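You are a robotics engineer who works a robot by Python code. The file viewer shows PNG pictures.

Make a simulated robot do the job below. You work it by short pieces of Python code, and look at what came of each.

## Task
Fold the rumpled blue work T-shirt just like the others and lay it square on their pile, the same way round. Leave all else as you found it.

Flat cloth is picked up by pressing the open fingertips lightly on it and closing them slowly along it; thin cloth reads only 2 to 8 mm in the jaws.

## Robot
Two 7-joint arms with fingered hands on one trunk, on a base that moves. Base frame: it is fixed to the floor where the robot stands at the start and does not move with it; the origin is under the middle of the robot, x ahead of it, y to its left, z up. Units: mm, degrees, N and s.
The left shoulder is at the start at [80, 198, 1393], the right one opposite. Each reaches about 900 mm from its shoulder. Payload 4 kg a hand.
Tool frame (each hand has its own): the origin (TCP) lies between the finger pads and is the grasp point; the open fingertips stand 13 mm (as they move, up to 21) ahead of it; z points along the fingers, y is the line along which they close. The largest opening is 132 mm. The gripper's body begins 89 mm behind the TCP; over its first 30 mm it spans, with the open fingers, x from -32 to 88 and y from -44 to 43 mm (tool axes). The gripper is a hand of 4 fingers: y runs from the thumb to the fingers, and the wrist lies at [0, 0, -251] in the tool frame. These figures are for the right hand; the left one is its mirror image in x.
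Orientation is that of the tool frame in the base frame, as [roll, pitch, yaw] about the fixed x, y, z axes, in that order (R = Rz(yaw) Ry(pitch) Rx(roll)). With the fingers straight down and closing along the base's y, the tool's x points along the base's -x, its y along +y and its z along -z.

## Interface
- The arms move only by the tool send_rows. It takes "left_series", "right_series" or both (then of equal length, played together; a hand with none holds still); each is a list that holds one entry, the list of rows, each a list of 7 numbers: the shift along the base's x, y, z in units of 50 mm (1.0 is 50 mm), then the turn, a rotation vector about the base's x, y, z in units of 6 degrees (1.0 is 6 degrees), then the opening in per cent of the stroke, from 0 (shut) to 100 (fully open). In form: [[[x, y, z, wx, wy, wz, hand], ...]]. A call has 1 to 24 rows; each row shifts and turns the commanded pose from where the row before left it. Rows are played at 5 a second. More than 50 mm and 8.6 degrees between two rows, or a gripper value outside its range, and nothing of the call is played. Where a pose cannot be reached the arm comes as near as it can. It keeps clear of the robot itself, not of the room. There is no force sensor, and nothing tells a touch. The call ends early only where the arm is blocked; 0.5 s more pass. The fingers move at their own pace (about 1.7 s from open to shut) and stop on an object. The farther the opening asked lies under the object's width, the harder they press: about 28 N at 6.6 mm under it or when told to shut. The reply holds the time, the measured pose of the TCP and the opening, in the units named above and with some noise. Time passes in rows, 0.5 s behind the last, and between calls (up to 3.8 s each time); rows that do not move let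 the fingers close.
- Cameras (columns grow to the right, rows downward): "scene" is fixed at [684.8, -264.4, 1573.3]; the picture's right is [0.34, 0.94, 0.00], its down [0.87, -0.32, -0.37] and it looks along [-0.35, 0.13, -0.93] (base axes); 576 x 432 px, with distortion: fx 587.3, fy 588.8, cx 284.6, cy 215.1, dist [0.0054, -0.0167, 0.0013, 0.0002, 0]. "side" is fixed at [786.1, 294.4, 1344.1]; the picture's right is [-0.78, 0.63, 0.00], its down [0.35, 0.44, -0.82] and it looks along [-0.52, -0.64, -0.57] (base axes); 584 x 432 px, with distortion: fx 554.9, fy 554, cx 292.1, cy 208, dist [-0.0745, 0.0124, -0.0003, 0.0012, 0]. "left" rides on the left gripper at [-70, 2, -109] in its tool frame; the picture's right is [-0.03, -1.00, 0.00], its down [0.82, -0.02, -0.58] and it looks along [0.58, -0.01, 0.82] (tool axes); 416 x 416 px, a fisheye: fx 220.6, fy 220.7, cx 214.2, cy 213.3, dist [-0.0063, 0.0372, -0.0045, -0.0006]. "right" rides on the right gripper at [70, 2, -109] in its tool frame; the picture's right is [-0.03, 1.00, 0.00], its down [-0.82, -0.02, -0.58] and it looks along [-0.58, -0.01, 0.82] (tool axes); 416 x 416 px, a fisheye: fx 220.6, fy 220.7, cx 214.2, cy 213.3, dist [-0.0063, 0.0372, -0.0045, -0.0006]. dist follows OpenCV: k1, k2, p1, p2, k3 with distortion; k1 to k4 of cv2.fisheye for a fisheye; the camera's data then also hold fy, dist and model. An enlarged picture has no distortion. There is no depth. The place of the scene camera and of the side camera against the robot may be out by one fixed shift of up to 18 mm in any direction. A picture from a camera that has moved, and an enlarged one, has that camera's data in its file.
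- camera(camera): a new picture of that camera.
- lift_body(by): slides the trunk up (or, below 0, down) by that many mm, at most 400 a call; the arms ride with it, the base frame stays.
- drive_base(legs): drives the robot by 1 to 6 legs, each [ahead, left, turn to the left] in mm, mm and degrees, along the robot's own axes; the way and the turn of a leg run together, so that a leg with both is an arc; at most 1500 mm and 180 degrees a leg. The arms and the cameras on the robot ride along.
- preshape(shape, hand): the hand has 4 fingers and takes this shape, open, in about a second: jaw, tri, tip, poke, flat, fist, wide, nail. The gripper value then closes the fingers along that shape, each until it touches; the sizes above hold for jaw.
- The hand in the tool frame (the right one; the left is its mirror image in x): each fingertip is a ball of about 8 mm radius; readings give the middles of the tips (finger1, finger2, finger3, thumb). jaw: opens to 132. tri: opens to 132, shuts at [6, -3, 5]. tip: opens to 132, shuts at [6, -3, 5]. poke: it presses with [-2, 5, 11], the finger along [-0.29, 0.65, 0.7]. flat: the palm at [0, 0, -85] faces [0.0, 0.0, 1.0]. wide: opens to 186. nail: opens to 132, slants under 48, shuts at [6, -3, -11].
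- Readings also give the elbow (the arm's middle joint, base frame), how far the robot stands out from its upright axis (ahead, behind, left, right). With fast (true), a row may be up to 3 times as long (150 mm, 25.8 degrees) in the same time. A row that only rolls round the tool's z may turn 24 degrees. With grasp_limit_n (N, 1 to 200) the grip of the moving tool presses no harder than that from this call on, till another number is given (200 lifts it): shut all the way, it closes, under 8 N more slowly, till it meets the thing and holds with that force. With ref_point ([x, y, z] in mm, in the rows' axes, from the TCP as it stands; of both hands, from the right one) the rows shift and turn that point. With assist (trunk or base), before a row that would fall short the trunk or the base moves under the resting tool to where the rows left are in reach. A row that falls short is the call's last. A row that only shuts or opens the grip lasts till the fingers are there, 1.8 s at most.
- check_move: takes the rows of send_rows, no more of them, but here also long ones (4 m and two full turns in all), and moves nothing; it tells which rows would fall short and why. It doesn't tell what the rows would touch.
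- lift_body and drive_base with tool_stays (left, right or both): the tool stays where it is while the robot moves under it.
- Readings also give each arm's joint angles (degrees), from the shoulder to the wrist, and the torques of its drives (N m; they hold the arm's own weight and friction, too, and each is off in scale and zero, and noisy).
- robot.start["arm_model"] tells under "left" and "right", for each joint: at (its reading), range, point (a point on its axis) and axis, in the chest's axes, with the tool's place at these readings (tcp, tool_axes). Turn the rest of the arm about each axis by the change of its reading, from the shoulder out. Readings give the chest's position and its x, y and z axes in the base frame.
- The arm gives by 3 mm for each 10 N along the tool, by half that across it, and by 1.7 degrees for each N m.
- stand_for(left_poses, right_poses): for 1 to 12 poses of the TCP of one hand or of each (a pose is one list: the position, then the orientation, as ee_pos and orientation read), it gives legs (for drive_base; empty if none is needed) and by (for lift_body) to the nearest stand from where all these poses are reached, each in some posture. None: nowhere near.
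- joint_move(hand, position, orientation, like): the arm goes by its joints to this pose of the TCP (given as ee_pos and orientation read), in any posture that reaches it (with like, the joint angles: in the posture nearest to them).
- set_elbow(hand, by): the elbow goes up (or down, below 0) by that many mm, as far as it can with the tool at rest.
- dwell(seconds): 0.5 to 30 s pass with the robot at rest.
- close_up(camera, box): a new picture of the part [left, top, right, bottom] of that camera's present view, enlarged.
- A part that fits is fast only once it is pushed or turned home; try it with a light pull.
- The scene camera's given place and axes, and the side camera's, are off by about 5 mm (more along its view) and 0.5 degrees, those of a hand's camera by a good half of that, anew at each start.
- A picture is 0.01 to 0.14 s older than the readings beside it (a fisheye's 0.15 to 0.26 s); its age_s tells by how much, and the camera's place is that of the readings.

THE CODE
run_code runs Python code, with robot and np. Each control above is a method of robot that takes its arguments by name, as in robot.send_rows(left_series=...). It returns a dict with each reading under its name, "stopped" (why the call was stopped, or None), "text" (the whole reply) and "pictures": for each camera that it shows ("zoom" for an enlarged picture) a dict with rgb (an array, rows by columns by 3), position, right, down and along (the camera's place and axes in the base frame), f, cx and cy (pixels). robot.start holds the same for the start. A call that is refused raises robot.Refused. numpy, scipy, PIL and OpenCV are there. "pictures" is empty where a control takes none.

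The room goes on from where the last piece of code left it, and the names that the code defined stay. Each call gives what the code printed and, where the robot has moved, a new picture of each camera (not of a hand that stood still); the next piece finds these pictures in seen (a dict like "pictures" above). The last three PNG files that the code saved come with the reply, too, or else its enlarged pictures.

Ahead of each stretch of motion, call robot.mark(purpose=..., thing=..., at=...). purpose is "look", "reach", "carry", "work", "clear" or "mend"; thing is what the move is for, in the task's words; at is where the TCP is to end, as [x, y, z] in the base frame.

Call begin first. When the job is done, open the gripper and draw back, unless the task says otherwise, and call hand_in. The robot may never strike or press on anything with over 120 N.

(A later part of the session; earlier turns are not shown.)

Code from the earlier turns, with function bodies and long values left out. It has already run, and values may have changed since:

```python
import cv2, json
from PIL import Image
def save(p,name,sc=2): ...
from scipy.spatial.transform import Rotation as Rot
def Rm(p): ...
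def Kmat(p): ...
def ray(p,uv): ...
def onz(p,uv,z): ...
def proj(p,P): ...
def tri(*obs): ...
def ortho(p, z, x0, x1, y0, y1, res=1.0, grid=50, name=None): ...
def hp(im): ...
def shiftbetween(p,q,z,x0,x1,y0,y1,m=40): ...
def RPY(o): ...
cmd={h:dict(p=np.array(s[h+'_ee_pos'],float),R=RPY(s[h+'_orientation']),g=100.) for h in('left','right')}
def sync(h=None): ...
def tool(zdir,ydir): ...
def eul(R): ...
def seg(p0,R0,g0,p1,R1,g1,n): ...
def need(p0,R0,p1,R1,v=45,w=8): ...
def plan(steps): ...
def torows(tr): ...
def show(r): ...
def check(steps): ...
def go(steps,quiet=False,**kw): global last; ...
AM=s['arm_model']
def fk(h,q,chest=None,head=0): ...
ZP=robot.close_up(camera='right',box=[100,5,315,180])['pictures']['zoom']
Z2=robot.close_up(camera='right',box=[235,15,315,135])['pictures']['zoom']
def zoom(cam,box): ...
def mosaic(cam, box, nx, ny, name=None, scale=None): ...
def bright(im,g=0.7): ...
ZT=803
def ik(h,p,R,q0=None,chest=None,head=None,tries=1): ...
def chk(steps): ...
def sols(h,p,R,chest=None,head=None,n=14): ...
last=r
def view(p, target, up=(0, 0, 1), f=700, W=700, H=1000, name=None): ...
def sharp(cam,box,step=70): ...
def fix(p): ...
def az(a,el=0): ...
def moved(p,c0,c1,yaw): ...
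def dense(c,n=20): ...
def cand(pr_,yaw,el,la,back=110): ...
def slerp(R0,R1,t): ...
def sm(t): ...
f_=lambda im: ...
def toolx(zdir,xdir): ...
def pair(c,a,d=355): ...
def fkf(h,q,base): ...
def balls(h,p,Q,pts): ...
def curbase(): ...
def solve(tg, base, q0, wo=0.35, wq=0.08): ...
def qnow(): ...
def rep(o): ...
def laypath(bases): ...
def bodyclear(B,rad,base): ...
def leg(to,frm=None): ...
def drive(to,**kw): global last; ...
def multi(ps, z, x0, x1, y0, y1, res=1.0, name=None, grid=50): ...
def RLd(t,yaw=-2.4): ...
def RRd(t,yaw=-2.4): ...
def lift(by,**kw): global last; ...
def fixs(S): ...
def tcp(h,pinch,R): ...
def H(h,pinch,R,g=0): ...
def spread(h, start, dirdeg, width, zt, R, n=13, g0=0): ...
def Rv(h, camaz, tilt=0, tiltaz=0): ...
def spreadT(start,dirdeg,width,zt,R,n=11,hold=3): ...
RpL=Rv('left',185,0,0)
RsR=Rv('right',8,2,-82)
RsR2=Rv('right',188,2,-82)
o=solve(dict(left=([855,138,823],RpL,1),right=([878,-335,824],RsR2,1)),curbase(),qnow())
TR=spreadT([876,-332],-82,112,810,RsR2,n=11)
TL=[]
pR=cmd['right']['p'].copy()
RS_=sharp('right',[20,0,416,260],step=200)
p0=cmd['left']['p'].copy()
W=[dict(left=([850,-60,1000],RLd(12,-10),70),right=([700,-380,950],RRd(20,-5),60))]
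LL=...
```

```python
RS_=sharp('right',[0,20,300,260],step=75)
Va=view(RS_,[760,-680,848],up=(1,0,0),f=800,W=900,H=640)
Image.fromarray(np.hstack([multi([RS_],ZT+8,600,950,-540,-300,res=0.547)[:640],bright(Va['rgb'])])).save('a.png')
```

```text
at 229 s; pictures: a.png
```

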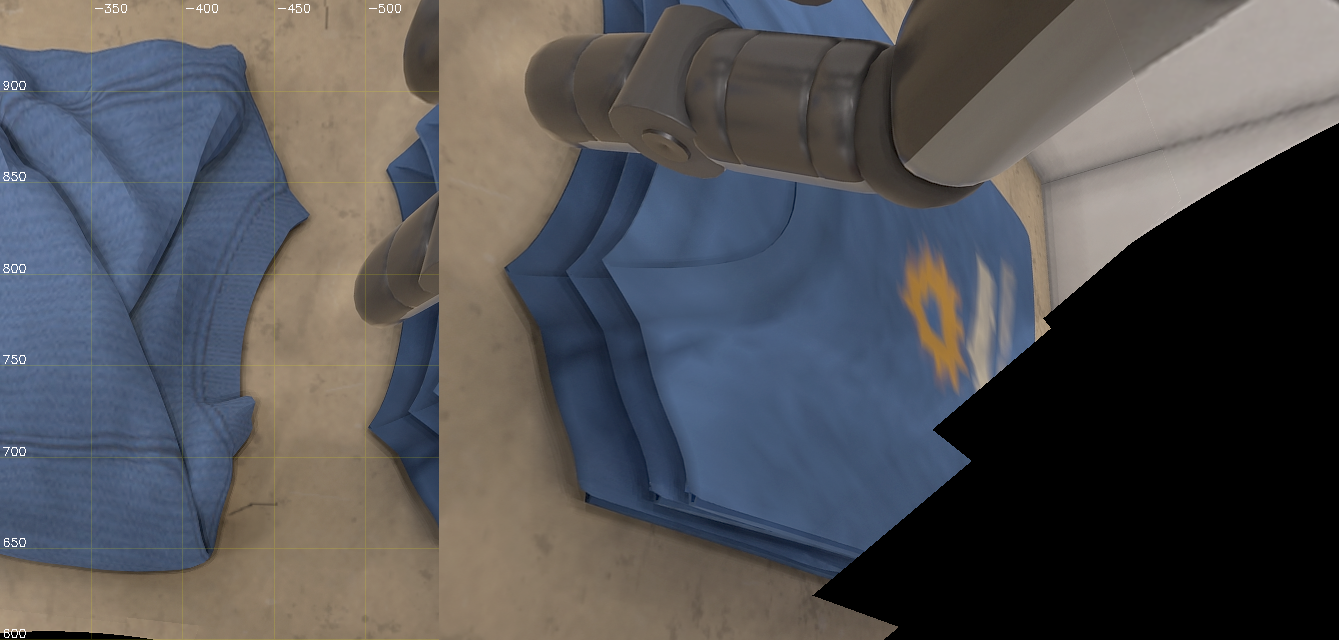

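```python
k=416/700
print('top tip',tri((Va,(602-439,260)),(Z2,(424*k,347*k))),'bottom tip',tri((Va,(506-439,268)),(Z2,(431*k,314*k))),'corner',tri((Va,(688-439,490)),(Z2,(335*k,180*k))),'logo',tri((Va,(935-439,318)),(ZP,(206,297))))
for z in (845,852): print(z,onz(ZP,np.array([(635,272),(140,457),(325,733),(647,703),(714,398),(692,627)])/2,z)[:,:2].round().tolist())
def plantwo(pts,verbose=True):
    q=qnow(); outs=[]
    for b,pl_,pr_,RLp,RRp in pts:
        o=solve(dict(left=(tcp('left',pl_,RLp),RLp,1.0),right=(tcp('right',pr_,RRp),RRp,1.0)),b,q); rep(o); q={h:o[h]['q'] for h in AM}; outs.append(o)
    return outs
def RX(R,a): return Rot.from_euler('x',a,degrees=True)*R
A_L=RLd(25,5); A_R=RRd(25,-10)
plantwo([([270,-200,-10,1302],[893,-420,812],[668,-402,812],A_L,A_R),
 ([270,-200,-10,1302],[893,-440,1100],[668,-422,1100],RLd(35,5),RRd(35,-10)),
 ([270,-200,-10,1420],[893,-450,1270],[668,-432,1270],RLd(40,5),RRd(40,-10)),
 ([270,-560,-10,1420],[885,-880,1180],[660,-862,1180],RLd(35,5),RRd(35,-10)),
 ([270,-560,-10,1420],[890,-720,1010],[665,-705,1010],RLd(28,5),RRd(28,-10)),
 ([270,-330,-10,1420],[893,-575,875],[668,-560,875],RX(A_L,-25),RX(A_R,-25))]);
```

```text
top tip (array([ 714.8, -512.1,  842.9]), [0.7, 0.7]) bottom tip (array([ 719.6, -505.9,  804.4]), [0.6, 0.6]) corner (array([ 649.6, -545.1,  856.6]), [0.0, 0.0]) logo (array([ 775. , -719.3,  853.7]), [0.3, 0.3])
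845 [[650.0, -551.0], [641.0, -866.0], [910.0, -882.0], [932.0, -555.0], [712.0, -513.0], [859.0, -520.0]]
852 [[648.0, -551.0], [639.0, -860.0], [903.0, -876.0], [925.0, -555.0], [709.0, -514.0], [854.0, -520.0]]
  l e0 d3 z[0.39, 0.01, -0.92] q[-34, 49, 14, 16, 3, -74, -15] | r e0 d1 z[0.43, -0.06, -0.9] q[-13, -22, 18, 115, 143, 103, 70] gap 34
  l e0 d5 z[0.5, 0.08, -0.86] q[-38, 52, 44, 15, 13, -115, -4] | r e0 d8 z[0.67, -0.13, -0.73] q[-14, -27, 59, 125, 105, 152, 33] gap 34
  l e0 d7 z[0.55, 0.03, -0.84] q[-39, 54, 48, 15, 12, -115, -5] | r e0 d10 z[0.75, -0.16, -0.64] q[-14, -28, 66, 125, 103, 153, 29] gap 32
  l e0 d1 z[0.58, 0.04, -0.82] q[-44, 66, 20, 16, 1, -98, -2] | r e1 d7 z[0.65, -0.15, -0.75] q[8, -16, 37, 135, 119, 153, 21] gap 42
  l e0 d6 z[0.47, -0.06, -0.88] q[-29, 13, 61, 23, 10, -86, -21] | r e0 d5 z[0.5, 0.01, -0.87] q[-23, -18, 15, 129, 134, 119, 69] gap 32
  l e0 d4 z[0.36, -0.33, -0.87] q[-28, 40, 16, 16, 16, -50, -30] | r e0 d0 z[0.41, -0.45, -0.79] q[-29, -13, 3, 107, 116, 98, 84] gap 36
at 229 s; pictures: none, as the robot has not moved
```

```python
for bx,hd,y0,y1,y2 in [(270,-25,-160,-520,-290),(230,-20,-180,-540,-310)]:
    print(bx,hd)
    plantwo([([bx,y0,hd,1280],[893,-420,812],[668,-402,812],RLd(28,0),RRd(28,-5)),
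     ([bx,y0,hd,1425],[893,-500,1255],[668,-482,1255],RLd(35,0),RRd(35,-5)),
     ([bx,y1,hd,1425],[885,-895,1255],[660,-877,1255],RLd(35,0),RRd(35,-5)),
     ([bx,y1,hd,1425],[885,-905,1120],[660,-887,1120],RLd(32,0),RRd(32,-5)),
     ([bx,y1,hd,1425],[890,-750,1010],[665,-735,1010],RLd(30,0),RRd(30,-5)),
     ([bx,y2,hd,1425],[893,-575,885],[668,-560,885],RX(RLd(28,0),-25),RX(RRd(28,-5),-25))])
```

```text
270 -25
  l e0 d2 z[0.44, -0.01, -0.9] q[-23, 30, 22, 42, 8, -91, -14] | r e0 d1 z[0.46, -0.04, -0.89] q[-21, -20, 30, 102, 148, 103, 59] gap 35
  l e0 d0 z[0.58, -0.0, -0.82] q[-31, 54, 33, 33, 12, -119, -3] | r e0 d4 z[0.62, -0.08, -0.78] q[-5, -19, 77, 95, 125, 152, 19] gap 36
  l e0 d0 z[0.58, -0.01, -0.82] q[-33, 64, 23, 27, 8, -114, -1] | r e0 d5 z[0.63, -0.08, -0.77] q[2, -17, 75, 95, 130, 153, 14] gap 48
  l e0 d0 z[0.53, -0.0, -0.85] q[-33, 63, 11, 24, 2, -97, -3] | r e0 d1 z[0.52, -0.05, -0.85] q[2, -14, 49, 103, 139, 138, 22] gap 58
  l e0 d1 z[0.49, 0.01, -0.87] q[-22, 35, -2, 77, 14, -110, -11] | r e0 d1 z[0.49, -0.04, -0.87] q[-26, -21, 33, 108, 141, 112, 58] gap 35
  l e0 d2 z[0.45, -0.38, -0.81] q[-17, 33, -10, 65, 15, -61, -25] | r e0 d2 z[0.49, -0.38, -0.78] q[-33, -17, 19, 94, 129, 82, 76] gap 34
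230 -20
  l e0 d2 z[0.46, -0.04, -0.89] q[-23, 38, 28, 19, 3, -75, -21] | r e0 d1 z[0.48, -0.02, -0.88] q[-19, -16, 29, 99, 148, 101, 62] gap 34
  l e0 d1 z[0.58, -0.01, -0.82] q[-31, 64, 30, 16, 6, -105, -10] | r e0 d2 z[0.59, -0.05, -0.8] q[-5, -17, 81, 86, 125, 150, 23] gap 38
  l e0 d1 z[0.58, -0.01, -0.81] q[-34, 77, 12, 16, 3, -100, -8] | r e0 d2 z[0.59, -0.06, -0.8] q[2, -16, 80, 86, 127, 151, 18] gap 45
  l e0 d3 z[0.55, -0.05, -0.83] q[-33, 79, -6, 18, -3, -81, -9] | r e0 d1 z[0.52, -0.05, -0.85] q[3, -14, 52, 98, 139, 134, 28] gap 49
  l e0 d2 z[0.48, -0.02, -0.88] q[-22, 39, 2, 65, 13, -100, -19] | r e0 d3 z[0.51, 0.01, -0.86] q[-22, -20, 37, 103, 145, 108, 62] gap 33
  l e0 d2 z[0.43, -0.38, -0.81] q[-18, 40, -3, 44, 17, -53, -34] | r e0 d3 z[0.51, -0.37, -0.78] q[-31, -15, 22, 88, 127, 81, 79] gap 34
at 229 s; pictures: none, as the robot has not moved
```

```python
robot.mark(purpose='reach',thing="T-shirt's shoulder corners",at=[910,-414,825])
r=drive([270,-160,-25])
GL=RX(RLd(28,0),5); GR=RX(RRd(28,0),5)
W=[dict(left=H('left',[897,-414,880],GL,46),right=H('right',[668,-399,880],GR,46),v=40)]
W2=[dict(left=H('left',[897,-414,814.5],GL,46),right=H('right',[668,-399,814.5],GR,46),v=14)]
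if chk(W+W2):
    r=go(W)
    RS_=sharp('right',[100,20,340,220],step=120); LL=sharp('left',[100,20,340,220],step=120)
    Image.fromarray(np.hstack([multi([LL],ZT+10,800,960,-500,-320,res=0.3,grid=20),multi([RS_],ZT+10,600,760,-500,-320,res=0.3,grid=20)])).save('a.png')
```

```text
left [867.1, -173.2, 999.4] [180.0, -11.7, -24.5] w 91.8 q [5.2, -13.5, 89.0, 43.1, 52.4, -136.2, -43.2] elb [551.9, -51.0, 1130.5]
right [639.6, -444.0, 949.7] [-179.7, 20.2, 160.3] w 79.8 q [-16.3, -21.2, 48.3, 104.2, 117.9, 145.1, 41.0] elb [304.8, -376.3, 1013.9]
base [270.2, -154.4, -24.7] chest [270.4, -156.2, 1301.2] t 230.8 stopped None
12 rows: every row is in reach
left [909.4, -414.4, 890.8] [-174.4, -27.9, -2.9] w 60.5 q [-24.2, 29.0, 40.2, 24.8, 4.1, -94.6, -12.4] elb [591.5, -201.4, 1127.7]
right [682.1, -400.4, 891.1] [174.3, 28.1, 177.4] w 60.5 q [-15.7, -16.7, 30.9, 106.8, 150.7, 114.8, 46.8] elb [286.7, -373.1, 986.1]
base [270.1, -154.3, -24.7] chest [271.3, -158.0, 1301.0] t 233.5 stopped None
at 234 s; pictures: scene, right, left, side, a.png
```

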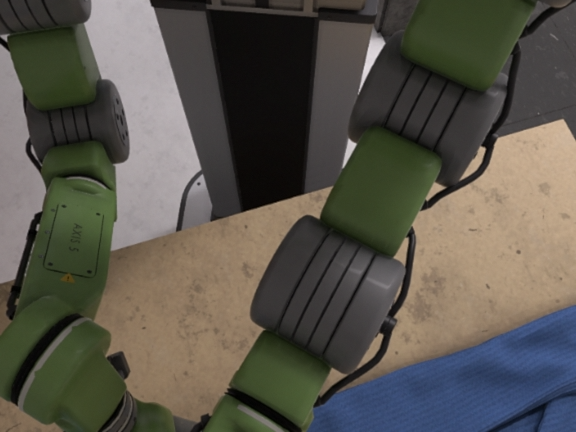

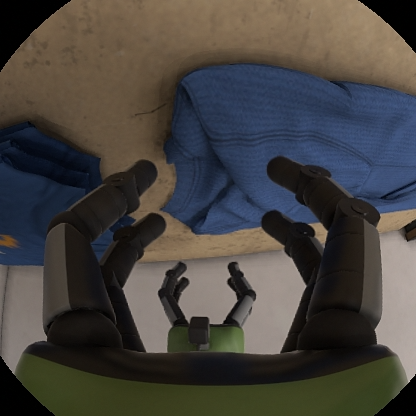

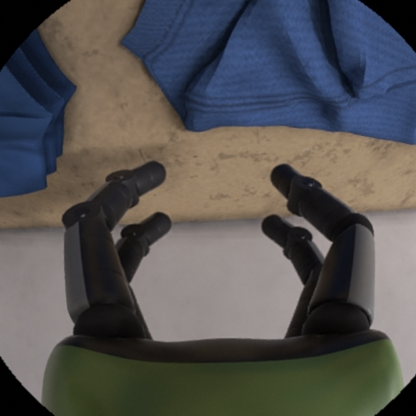

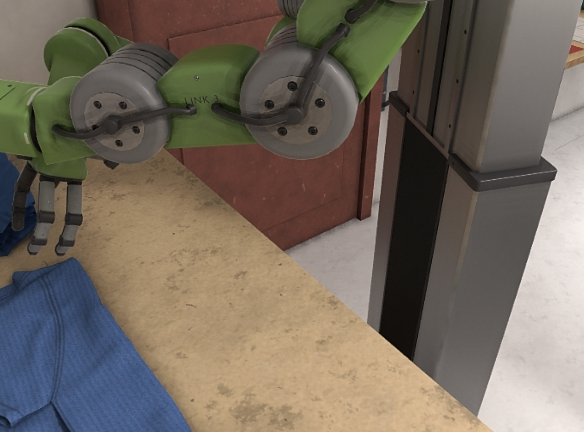

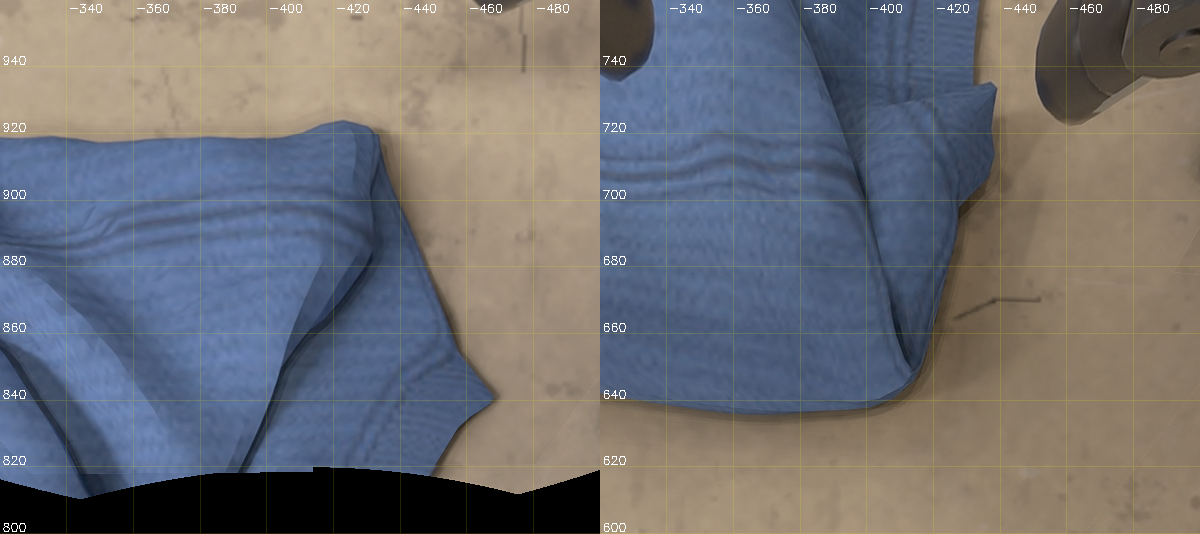

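```python
W2=[dict(left=H('left',[894,-416,814.5],GL,46),right=H('right',[668,-399,814.5],GR,46),v=14),dict(left=(None,None,0),right=(None,None,0),n=9),dict(left=(None,None,0),right=(None,None,0),n=2)]
r=go(W2); print(r['left_fingertips'],r['right_fingertips'])
robot.mark(purpose='carry',thing='folded-in T-shirt onto the pile',at=[680,-880,1265])
r=go([dict(left=H('left',[894,-414,905],RLd(29,0)),right=H('right',[668,-397,905],RRd(29,0)),v=22)])
```

```text
left [907.8, -415.4, 825.4] [-174.4, -27.8, -2.9] w 10.8 q [-24.5, 33.2, 29.1, 21.8, -1.6, -83.4, -12.2] elb [592.0, -206.9, 1113.3]
right [681.7, -400.6, 825.0] [174.3, 27.9, 177.3] w 10.3 q [-15.7, -16.3, 23.2, 103.1, 158.2, 99.6, 52.4] elb [267.9, -370.0, 975.8]
base [270.2, -154.3, -24.7] chest [271.1, -158.0, 1301.0] t 239.1 stopped None
[[-18.3, 7.9, 3.7], [17.8, 5.3, 1.7], [18.3, -5.2, 2.0], [-18.1, -10.8, 3.1]] [[17.7, 7.9, 2.3], [-17.7, 5.0, 0.8], [-18.4, -4.7, 0.4], [18.9, -8.9, 2.3]]
left [906.9, -412.9, 915.4] [-179.8, -29.1, -0.1] w 7.5 q [-23.4, 21.7, 48.3, 29.8, 7.4, -96.2, -12.6] elb [574.3, -184.5, 1121.6]
right [682.5, -397.1, 915.8] [179.6, 28.7, 179.8] w 10.3 q [-19.6, -17.6, 34.6, 108.5, 142.3, 119.2, 45.4] elb [293.3, -374.5, 991.4]
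base [270.2, -154.3, -24.7] chest [271.2, -157.8, 1301.0] t 240.6 stopped None
at 241 s; pictures: scene, right, left, side
```

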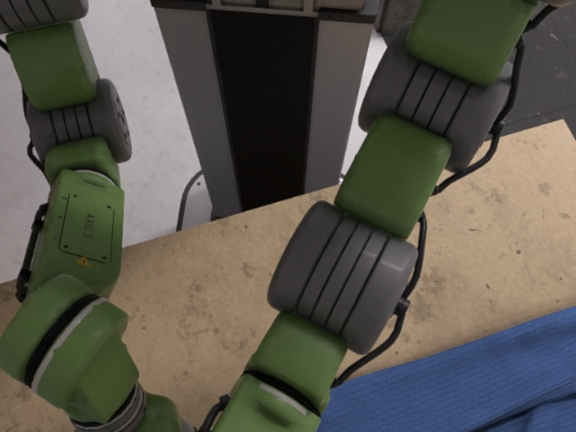

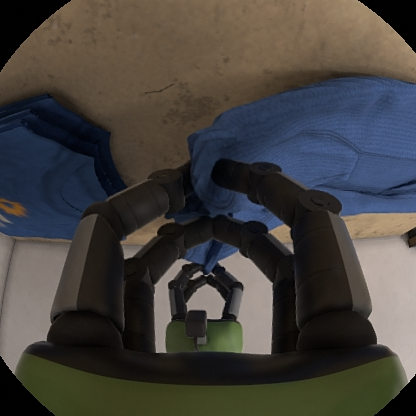

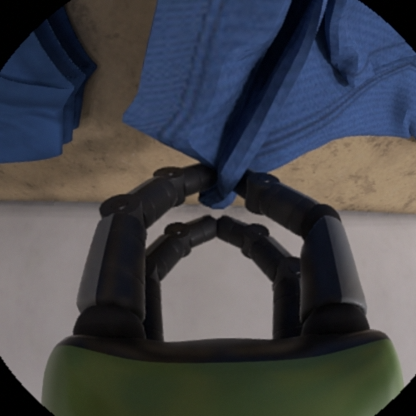

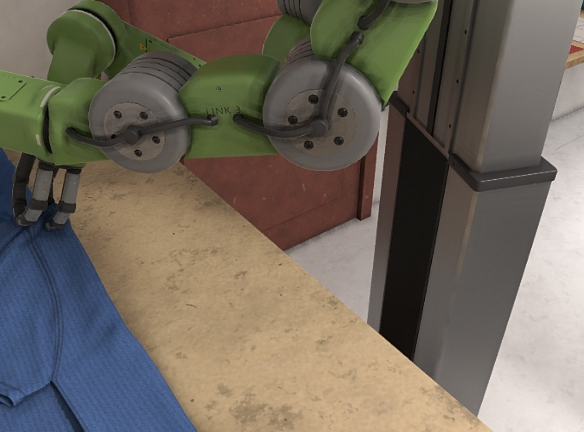

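```python
W=[dict(left=H('left',[893,-500,1130],RLd(35,0)),right=H('right',[666,-483,1130],RRd(37,0)),v=30)]
if chk(W):
    r=go(W,quiet=True); r=lift(122); show(r); cmd['left']['g']=cmd['right']['g']=0
```

```text
9 rows: every row is in reach
left [903.8, -500.7, 1263.8] [179.8, -35.1, 0.1] w 6.3 q [-30.8, 53.5, 45.1, 15.5, 8.4, -112.4, -4.1] elb [592.9, -257.8, 1382.4]
right [678.2, -483.3, 1263.8] [179.7, 36.8, 180.0] w 10.3 q [-1.9, -17.1, 79.7, 89.7, 125.4, 159.6, 8.1] elb [365.5, -414.1, 1212.7]
base [270.1, -154.3, -24.7] chest [271.8, -159.1, 1418.0] t 245.9 stopped None
at 246 s; pictures: scene, right, left, side
```

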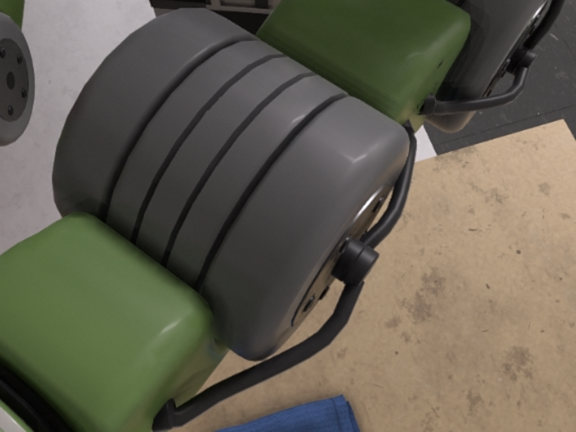

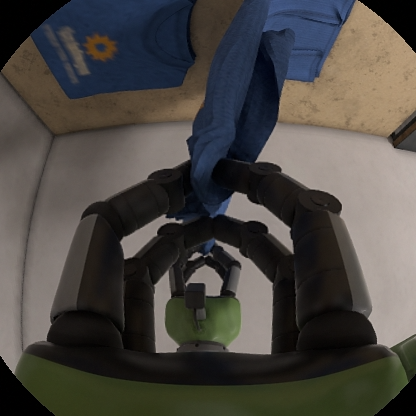

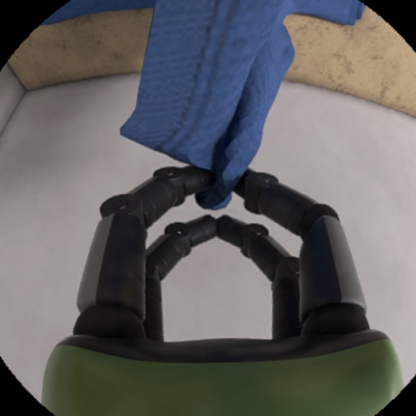

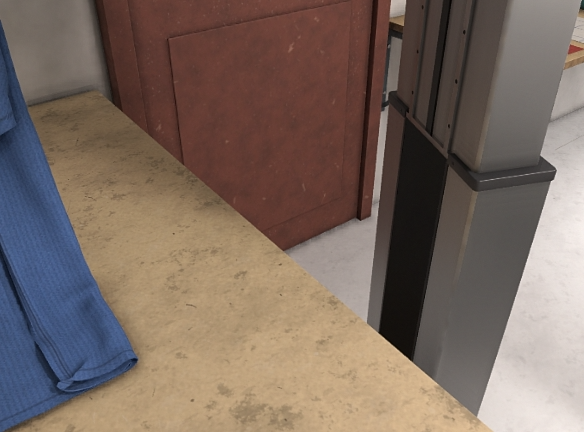

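```python
print('hem near corner',onz(fix(seen['side']),(137,360),808).round())
W=[dict(left=H('left',[891,-530,1295],RLd(39,0)),right=H('right',[664,-513,1295],RRd(43,0)),v=20)]
assert chk(W); r=go(W,quiet=True)
b=last['robot x, y, heading']
r=drive([b[0],b[1]-300,b[2]])
Sd=fixs(sharp('side',[0,130,200,330],step=100)); 
multi([Sd],856,520,760,-760,-400,res=0.4,name='a.png',grid=20);
```

```text
hem near corner [ 653. -185.  808.]
3 rows: every row is in reach
left [903.3, -832.0, 1309.6] [-179.5, -38.9, -0.5] w 6.3 q [-33.4, 64.7, 32.0, 18.6, 4.3, -112.2, -3.4] elb [590.6, -578.6, 1409.5]
right [674.5, -815.5, 1307.8] [-179.9, 43.1, -179.9] w 10.3 q [5.1, -15.3, 81.7, 90.0, 136.0, 154.9, 10.9] elb [364.2, -731.3, 1229.9]
base [269.5, -455.5, -25.0] chest [271.3, -463.4, 1425.2] t 251.4 stopped None
at 252 s; pictures: scene, right, left, side, a.png
```

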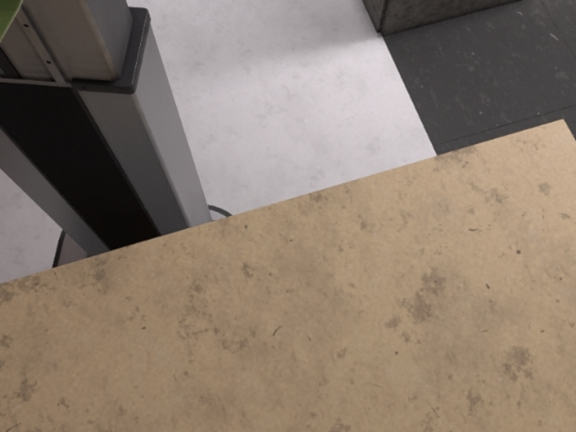

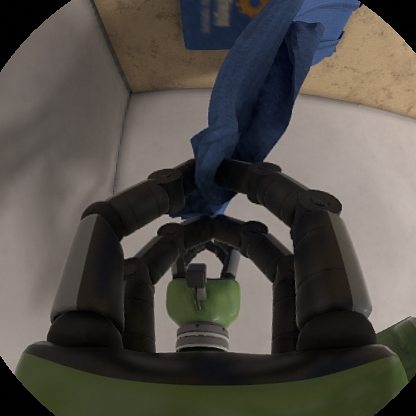

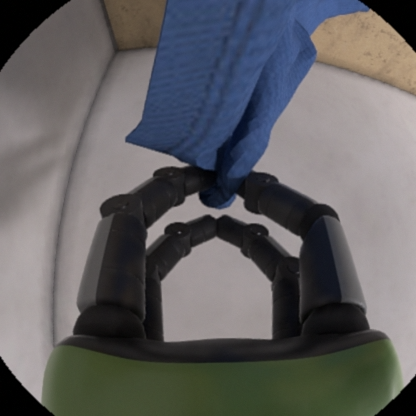

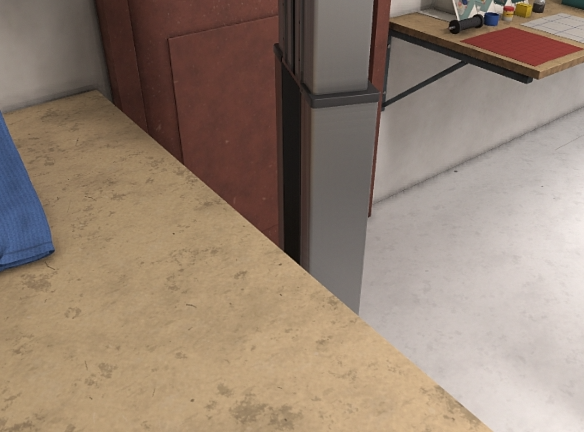

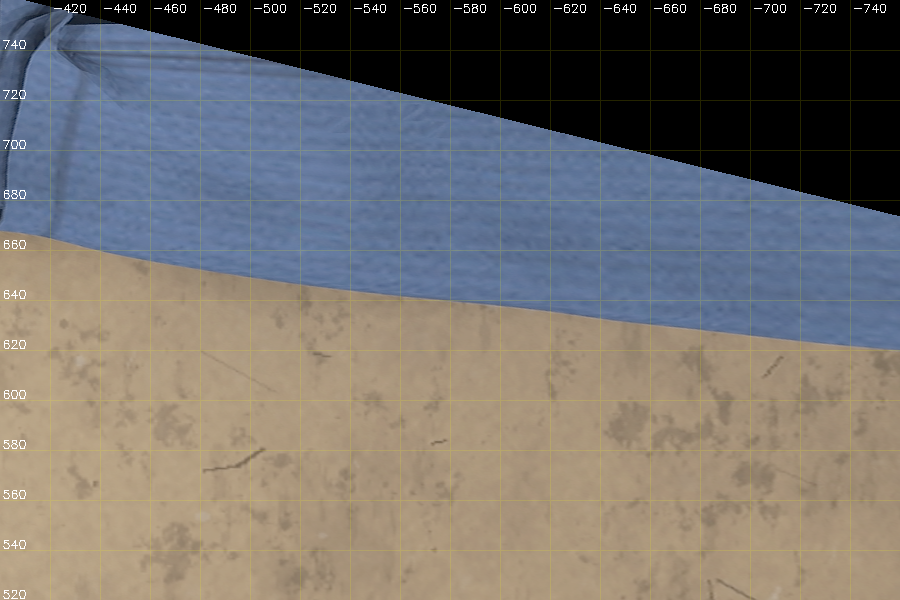

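```python
cmd['left']['g']=cmd['right']['g']=0
b=last['robot x, y, heading']
r=drive([b[0],b[1]-80,b[2]])
ZS2=zoom('side',[0,150,110,270]); RS_=sharp('right',[170,0,416,130],step=125)
Va=view(RS_,[760,-640,860],up=(1,0,0),f=700,W=700,H=600)
Image.fromarray(bright(np.hstack([cv2.resize(ZS2['rgb'],(int(600*ZS2['rgb'].shape[1]/ZS2['rgb'].shape[0]),600)),Va['rgb']]),0.6)).save('a.png'); print(ZS2['rgb'].shape)
```

```text
left [904.8, -918.0, 1307.6] [-179.3, -38.9, -0.9] w 6.3 q [-33.5, 65.0, 31.7, 18.5, 4.2, -112.1, -3.3] elb [591.8, -660.1, 1409.7]
right [675.8, -901.4, 1307.4] [179.7, 43.1, 179.8] w 10.3 q [5.3, -15.2, 81.5, 90.1, 136.2, 154.8, 10.9] elb [365.1, -813.1, 1229.1]
base [268.2, -533.2, -24.8] chest [271.8, -549.5, 1424.3] t 253.8 stopped None
(436, 584, 3)
at 254 s; pictures: scene, right, left, side, a.png
```

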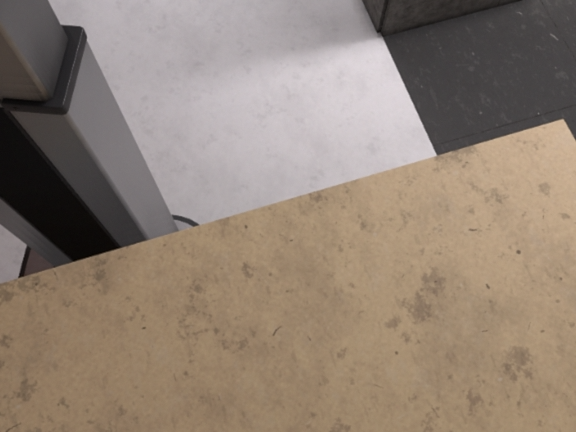

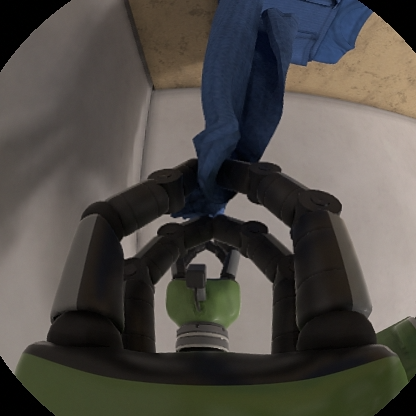

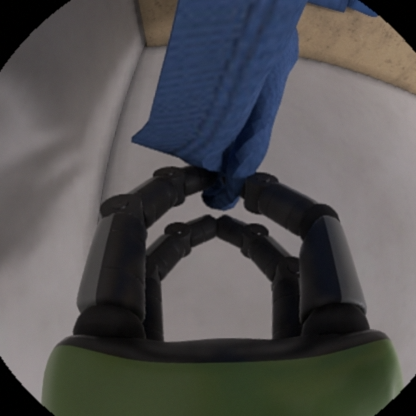

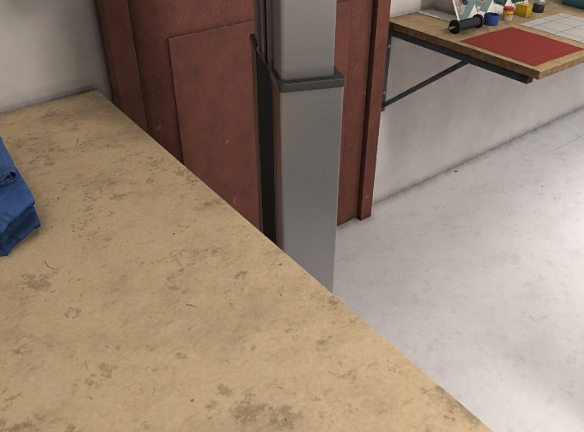

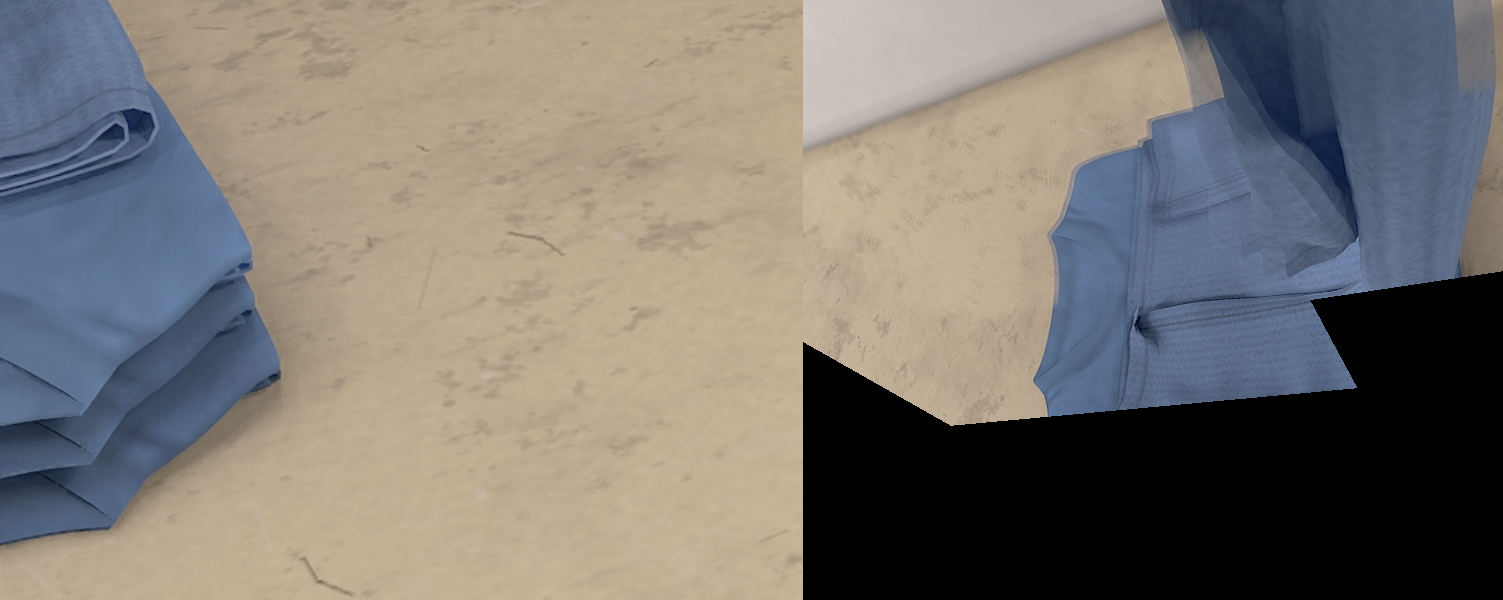

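```python
r=robot.dwell(seconds=1.0); last=r; sync(); show(r)
ZS2=fix(zoom('side',[0,150,110,270])); k=436/600
print('hem corner',[onz(ZS2,(156*k,130*k),z).round().tolist() for z in (856,860,864)],'pile corner',onz(ZS2,(250*k,255*k),854).round())
RS_=sharp('right',[170,0,416,130],step=125)
multi([RS_],857,660,980,-900,-480,res=0.5,name='a.png',grid=20);
```

```text
left [904.5, -910.5, 1310.4] [-179.6, -38.9, -0.6] w 6.3 q [-33.5, 64.9, 31.8, 18.6, 4.2, -112.1, -3.4] elb [590.0, -658.6, 1406.8]
right [675.1, -894.3, 1308.2] [-179.7, 43.2, -179.7] w 10.3 q [5.3, -15.2, 81.3, 90.2, 136.2, 154.7, 10.9] elb [363.7, -814.8, 1227.7]
base [268.1, -532.8, -24.7] chest [271.4, -540.2, 1424.7] t 257.5 stopped None
hem corner [[651.0, -645.0, 856.0], [652.0, -638.0, 860.0], [653.0, -630.0, 864.0]] pile corner [ 651. -548.  854.]
at 257 s; pictures: scene, right, left, side, a.png
```

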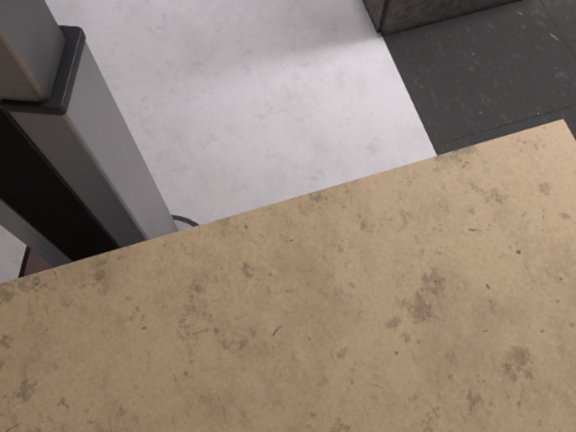

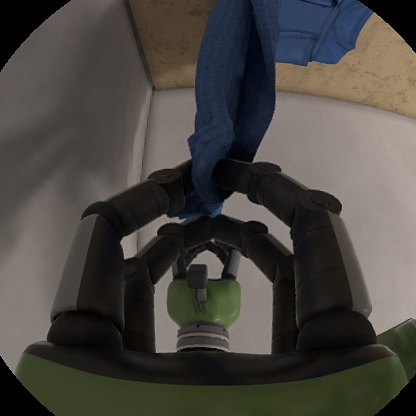

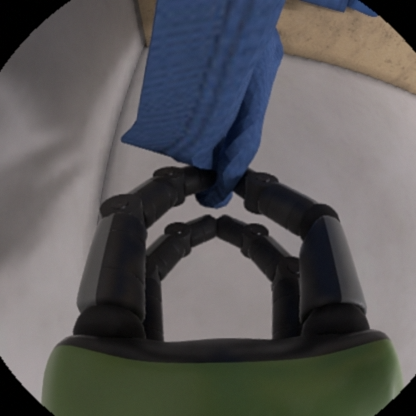

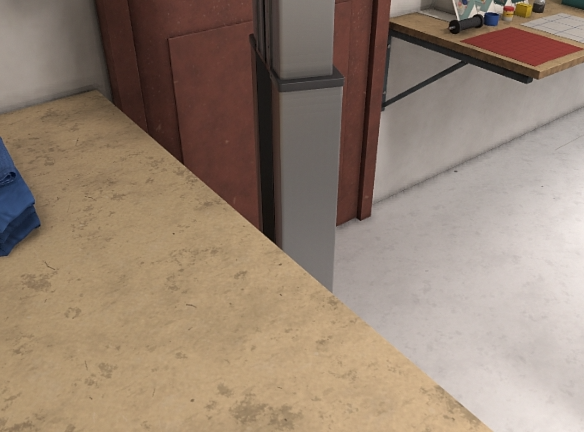

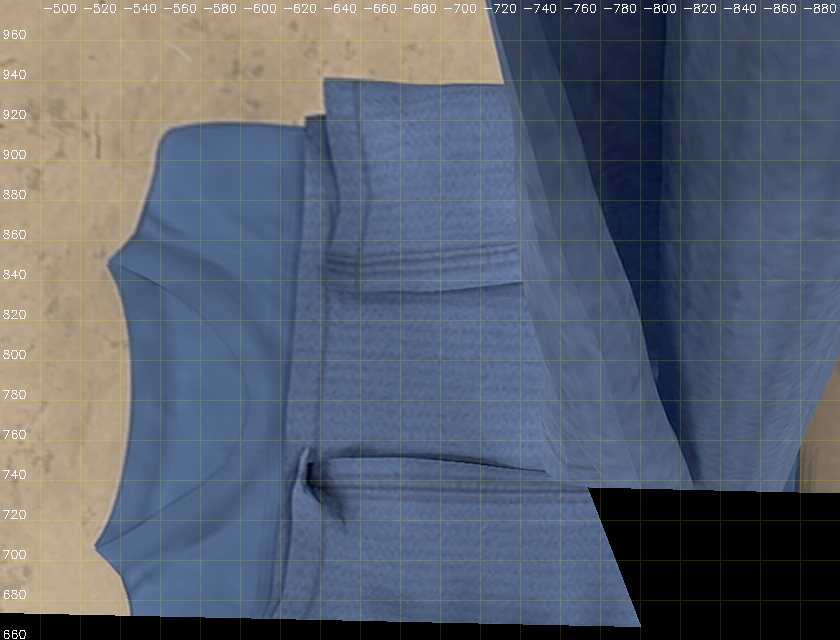

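```python
b0=curbase(); b1=[b0[0],b0[1]+235,b0[2],b0[3]]
outs=plantwo([(b0,[888,-800,1478],[661,-783,1478],RLd(48,0),RRd(55,0)),
 (b1,[888,-565,1478],[661,-548,1478],RLd(48,0),RRd(55,0)),
 (b1,[888,-640,1425],[661,-623,1425],RLd(45,0),RRd(50,0)),
 (b1,[888,-700,1370],[661,-683,1370],RLd(42,0),RRd(45,0))])
```

```text
l e0 d6 z[0.71, -0.09, -0.7] q[-28, 59, 65, 15, 14, -127, -11] | r e1 d14 z[0.92, 0.1, -0.37] q[-4, 0, 85, 98, 142, 154, 30] gap 32
  l e0 d6 z[0.71, -0.09, -0.7] q[-28, 59, 66, 15, 14, -127, -11] | r e1 d15 z[0.92, 0.1, -0.37] q[-4, 0, 85, 98, 143, 153, 30] gap 32
  l e0 d1 z[0.71, -0.01, -0.7] q[-34, 71, 40, 16, 3, -120, -5] | r e0 d11 z[0.87, 0.03, -0.49] q[8, -4, 84, 94, 149, 153, 23] gap 36
  l e0 d2 z[0.68, -0.02, -0.73] q[-36, 88, 10, 16, -1, -108, -3] | r e0 d7 z[0.79, 0.0, -0.61] q[15, -6, 83, 87, 150, 152, 15] gap 52
at 257 s; pictures: none, as the robot has not moved
```

```python
cmd['left']['g']=cmd['right']['g']=0
Lh,Rh=outs[0]['left']['R'],outs[0]['right']['R']
robot.mark(purpose='mend',thing='T-shirt: set its hem at the collar end of the pile',at=[670,-555,1490])
W=[dict(left=H('left',[888,-812,1476],Lh),right=H('right',[661,-795,1476],Rh),v=22,w=5)]
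assert chk(W); r=go(W)
r=robot.dwell(seconds=1.0)
Z=zoom('side',[0,60,150,270]); Image.fromarray(bright(Z['rgb'],0.6)).save('a.png')
```

```text
10 rows: every row is in reach
left [897.9, -811.4, 1489.9] [174.9, -45.1, -0.1] w 6.2 q [-28.5, 58.9, 59.3, 24.0, 16.2, -131.7, -9.5] elb [589.3, -610.3, 1453.4]
right [665.6, -795.4, 1495.1] [172.5, 68.4, 177.8] w 10.3 q [-3.7, 2.6, 83.0, 100.0, 139.7, 157.6, 27.2] elb [424.6, -814.9, 1276.0]
base [268.1, -532.8, -24.7] chest [271.5, -540.1, 1424.7] t 260.2 stopped None
at 261 s; pictures: scene, right, left, side, a.png
```

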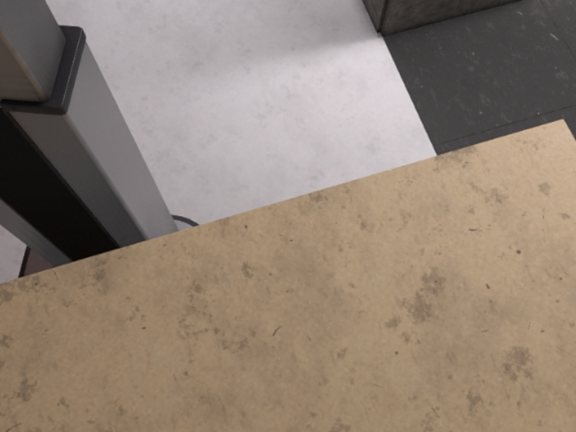

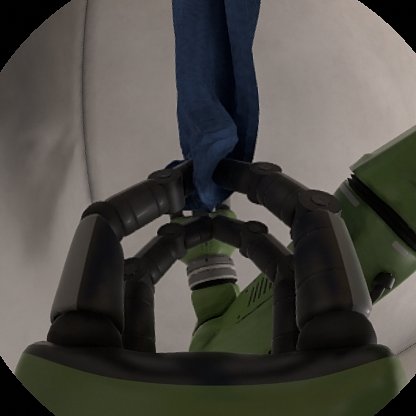

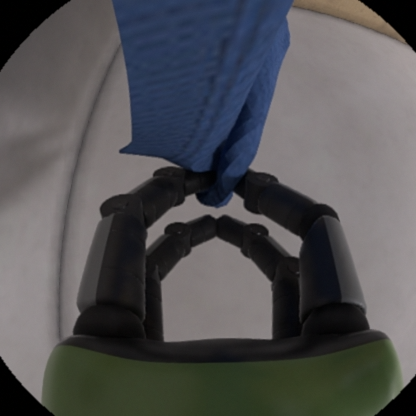

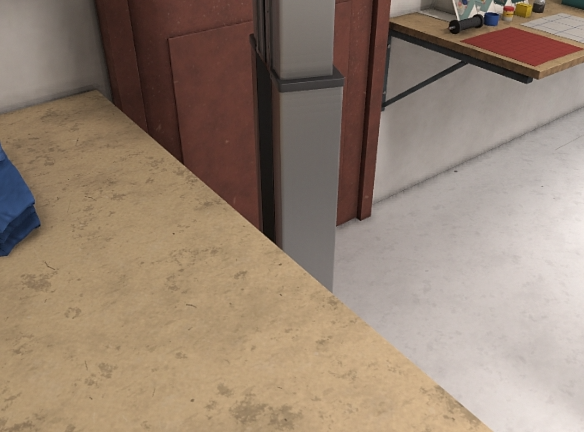

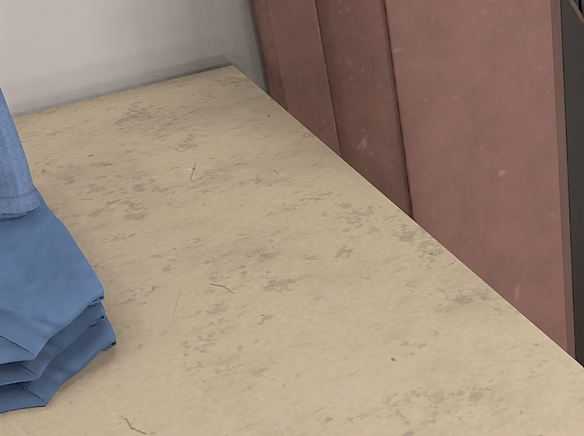

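```python
Z=fix(zoom('side',[0,100,70,190])); Image.fromarray(bright(cv2.resize(Z['rgb'],None,fx=1.4,fy=1.4,interpolation=cv2.INTER_CUBIC),0.6)).save('a.png')
for z in (856,870,885,900): print(z,onz(fix(seen['side']),(8,155),z).round())
for y in (-740,-770,-800): print(y,[(z,(proj(Z,[645,y,z])*1.4).round().tolist()) for z in (855,870)])
```

```text
856 [ 641. -734.  856.]
870 [ 645. -705.  870.]
885 [ 650. -673.  885.]
900 [ 654. -642.  900.]
-740 [(855, [132.0, 373.0]), (870, [115.0, 325.0])]
-770 [(855, [101.0, 332.0]), (870, [84.0, 285.0])]
-800 [(855, [71.0, 294.0]), (870, [55.0, 246.0])]
at 262 s; pictures: a.png
```

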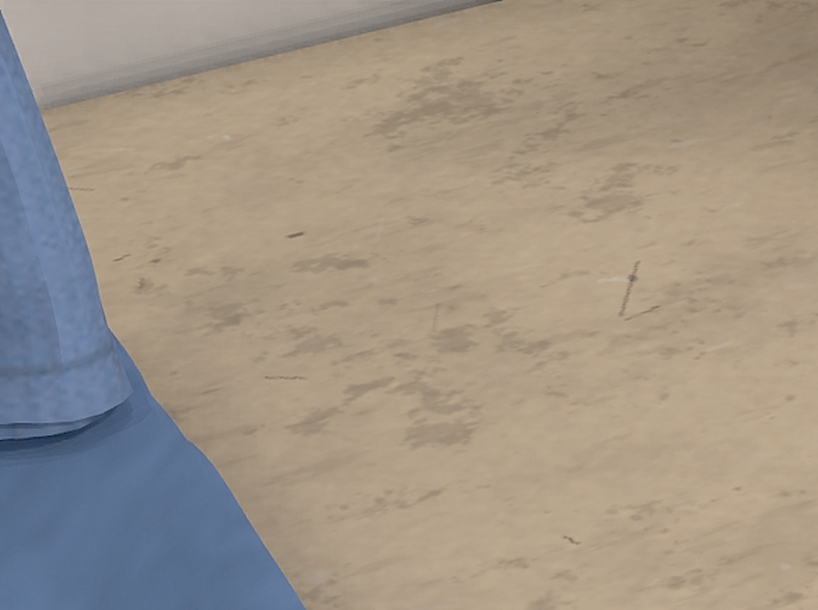

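```python
Rh2=Rot.from_euler('y',-4,degrees=True)*Rh; Lh2=Rot.from_euler('y',-2,degrees=True)*Lh
W=[dict(left=H('left',[888,-812,1494],Lh2),right=H('right',[661,-795,1496],Rh2),v=12)]
assert chk(W); r=go(W,quiet=True)
b=last['robot x, y, heading']
r=drive([b[0],b[1]+232,b[2]]); cmd['left']['g']=cmd['right']['g']=0
r=robot.dwell(seconds=2.0); last=r; sync(); show(r)
Z=fix(zoom('side',[0,120,130,280])); Image.fromarray(bright(cv2.resize(Z['rgb'],None,fx=1.4,fy=1.4,interpolation=cv2.INTER_CUBIC),0.6)).save('a.png')
for y in (-500,-530,-560): print(y,[(z,(proj(Z,[648,y,z])*1.4).round().tolist()) for z in (855,875)])
```

```text
2 rows: every row is in reach
left [898.8, -575.0, 1509.8] [174.4, -47.2, 0.3] w 6.2 q [-29.1, 59.7, 63.0, 18.5, 12.2, -127.6, -11.7] elb [581.9, -376.5, 1466.1]
right [664.5, -559.0, 1515.4] [172.4, 72.1, 177.8] w 10.3 q [-3.0, 6.8, 79.0, 103.3, 142.8, 155.5, 30.6] elb [434.2, -589.8, 1284.1]
base [271.6, -307.9, -24.6] chest [271.3, -305.4, 1428.5] t 265.4 stopped None
left [898.5, -579.7, 1508.7] [174.5, -47.3, 0.1] w 6.2 q [-29.1, 59.6, 63.1, 18.5, 12.2, -127.6, -11.7] elb [581.9, -376.5, 1466.1]
right [664.9, -564.3, 1515.1] [171.9, 72.1, 177.2] w 10.3 q [-3.0, 6.8, 79.0, 103.3, 142.8, 155.5, 30.6] elb [437.9, -591.5, 1287.3]
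base [271.6, -308.0, -24.6] chest [271.7, -309.0, 1427.6] t 267.6 stopped None
-500 [(855, [234.0, 355.0]), (875, [221.0, 315.0])]
-530 [(855, [210.0, 324.0]), (875, [197.0, 284.0])]
-560 [(855, [187.0, 293.0]), (875, [174.0, 254.0])]
at 268 s; pictures: scene, right, left, side, a.png
```

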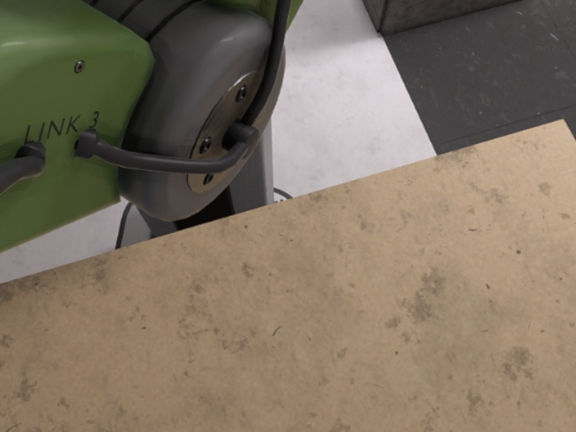

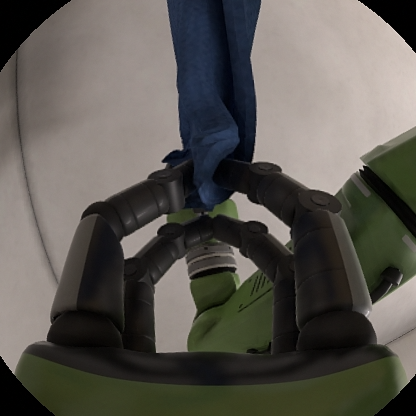

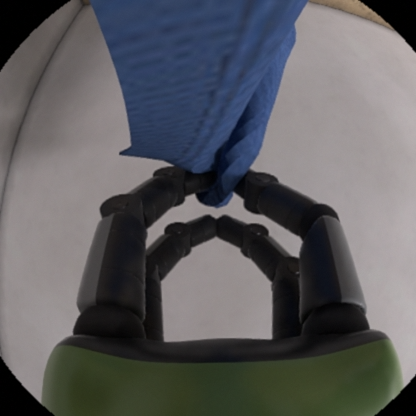

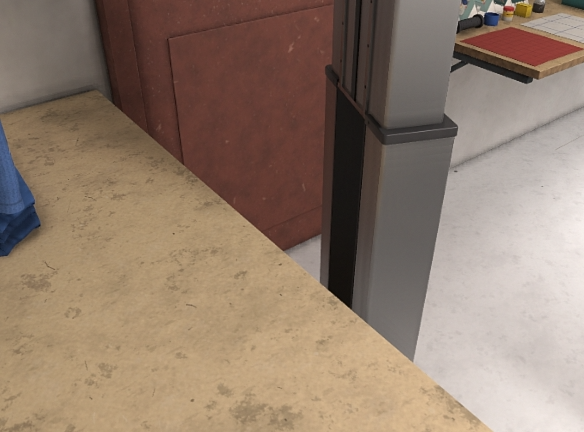

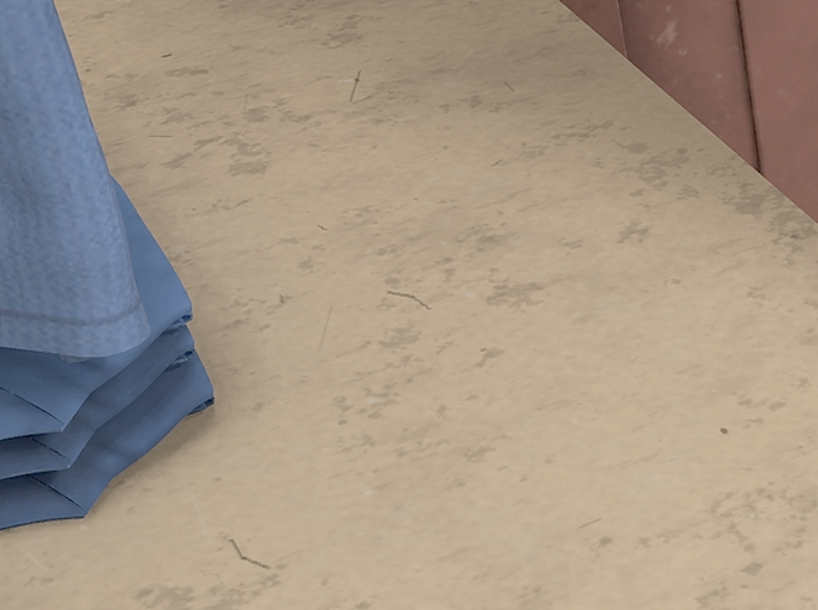

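```python
print([onz(Z,(150/1.4,330/1.4),z).round().tolist() for z in (860,866,873,880)])
ims=[]
for i in range(3):
    Zi=zoom('side',[0,160,60,260]); ims.append(Zi['rgb'][:,:300])
    if i<2: robot.dwell(seconds=0.5)
Image.fromarray(bright(np.hstack(ims),0.6)).save('a.png'); Zi=fix(Zi)
```

```text
[[670.0, -532.0, 860.0], [672.0, -522.0, 866.0], [673.0, -510.0, 873.0], [675.0, -499.0, 880.0]]
at 271 s; pictures: scene, side, a.png
```

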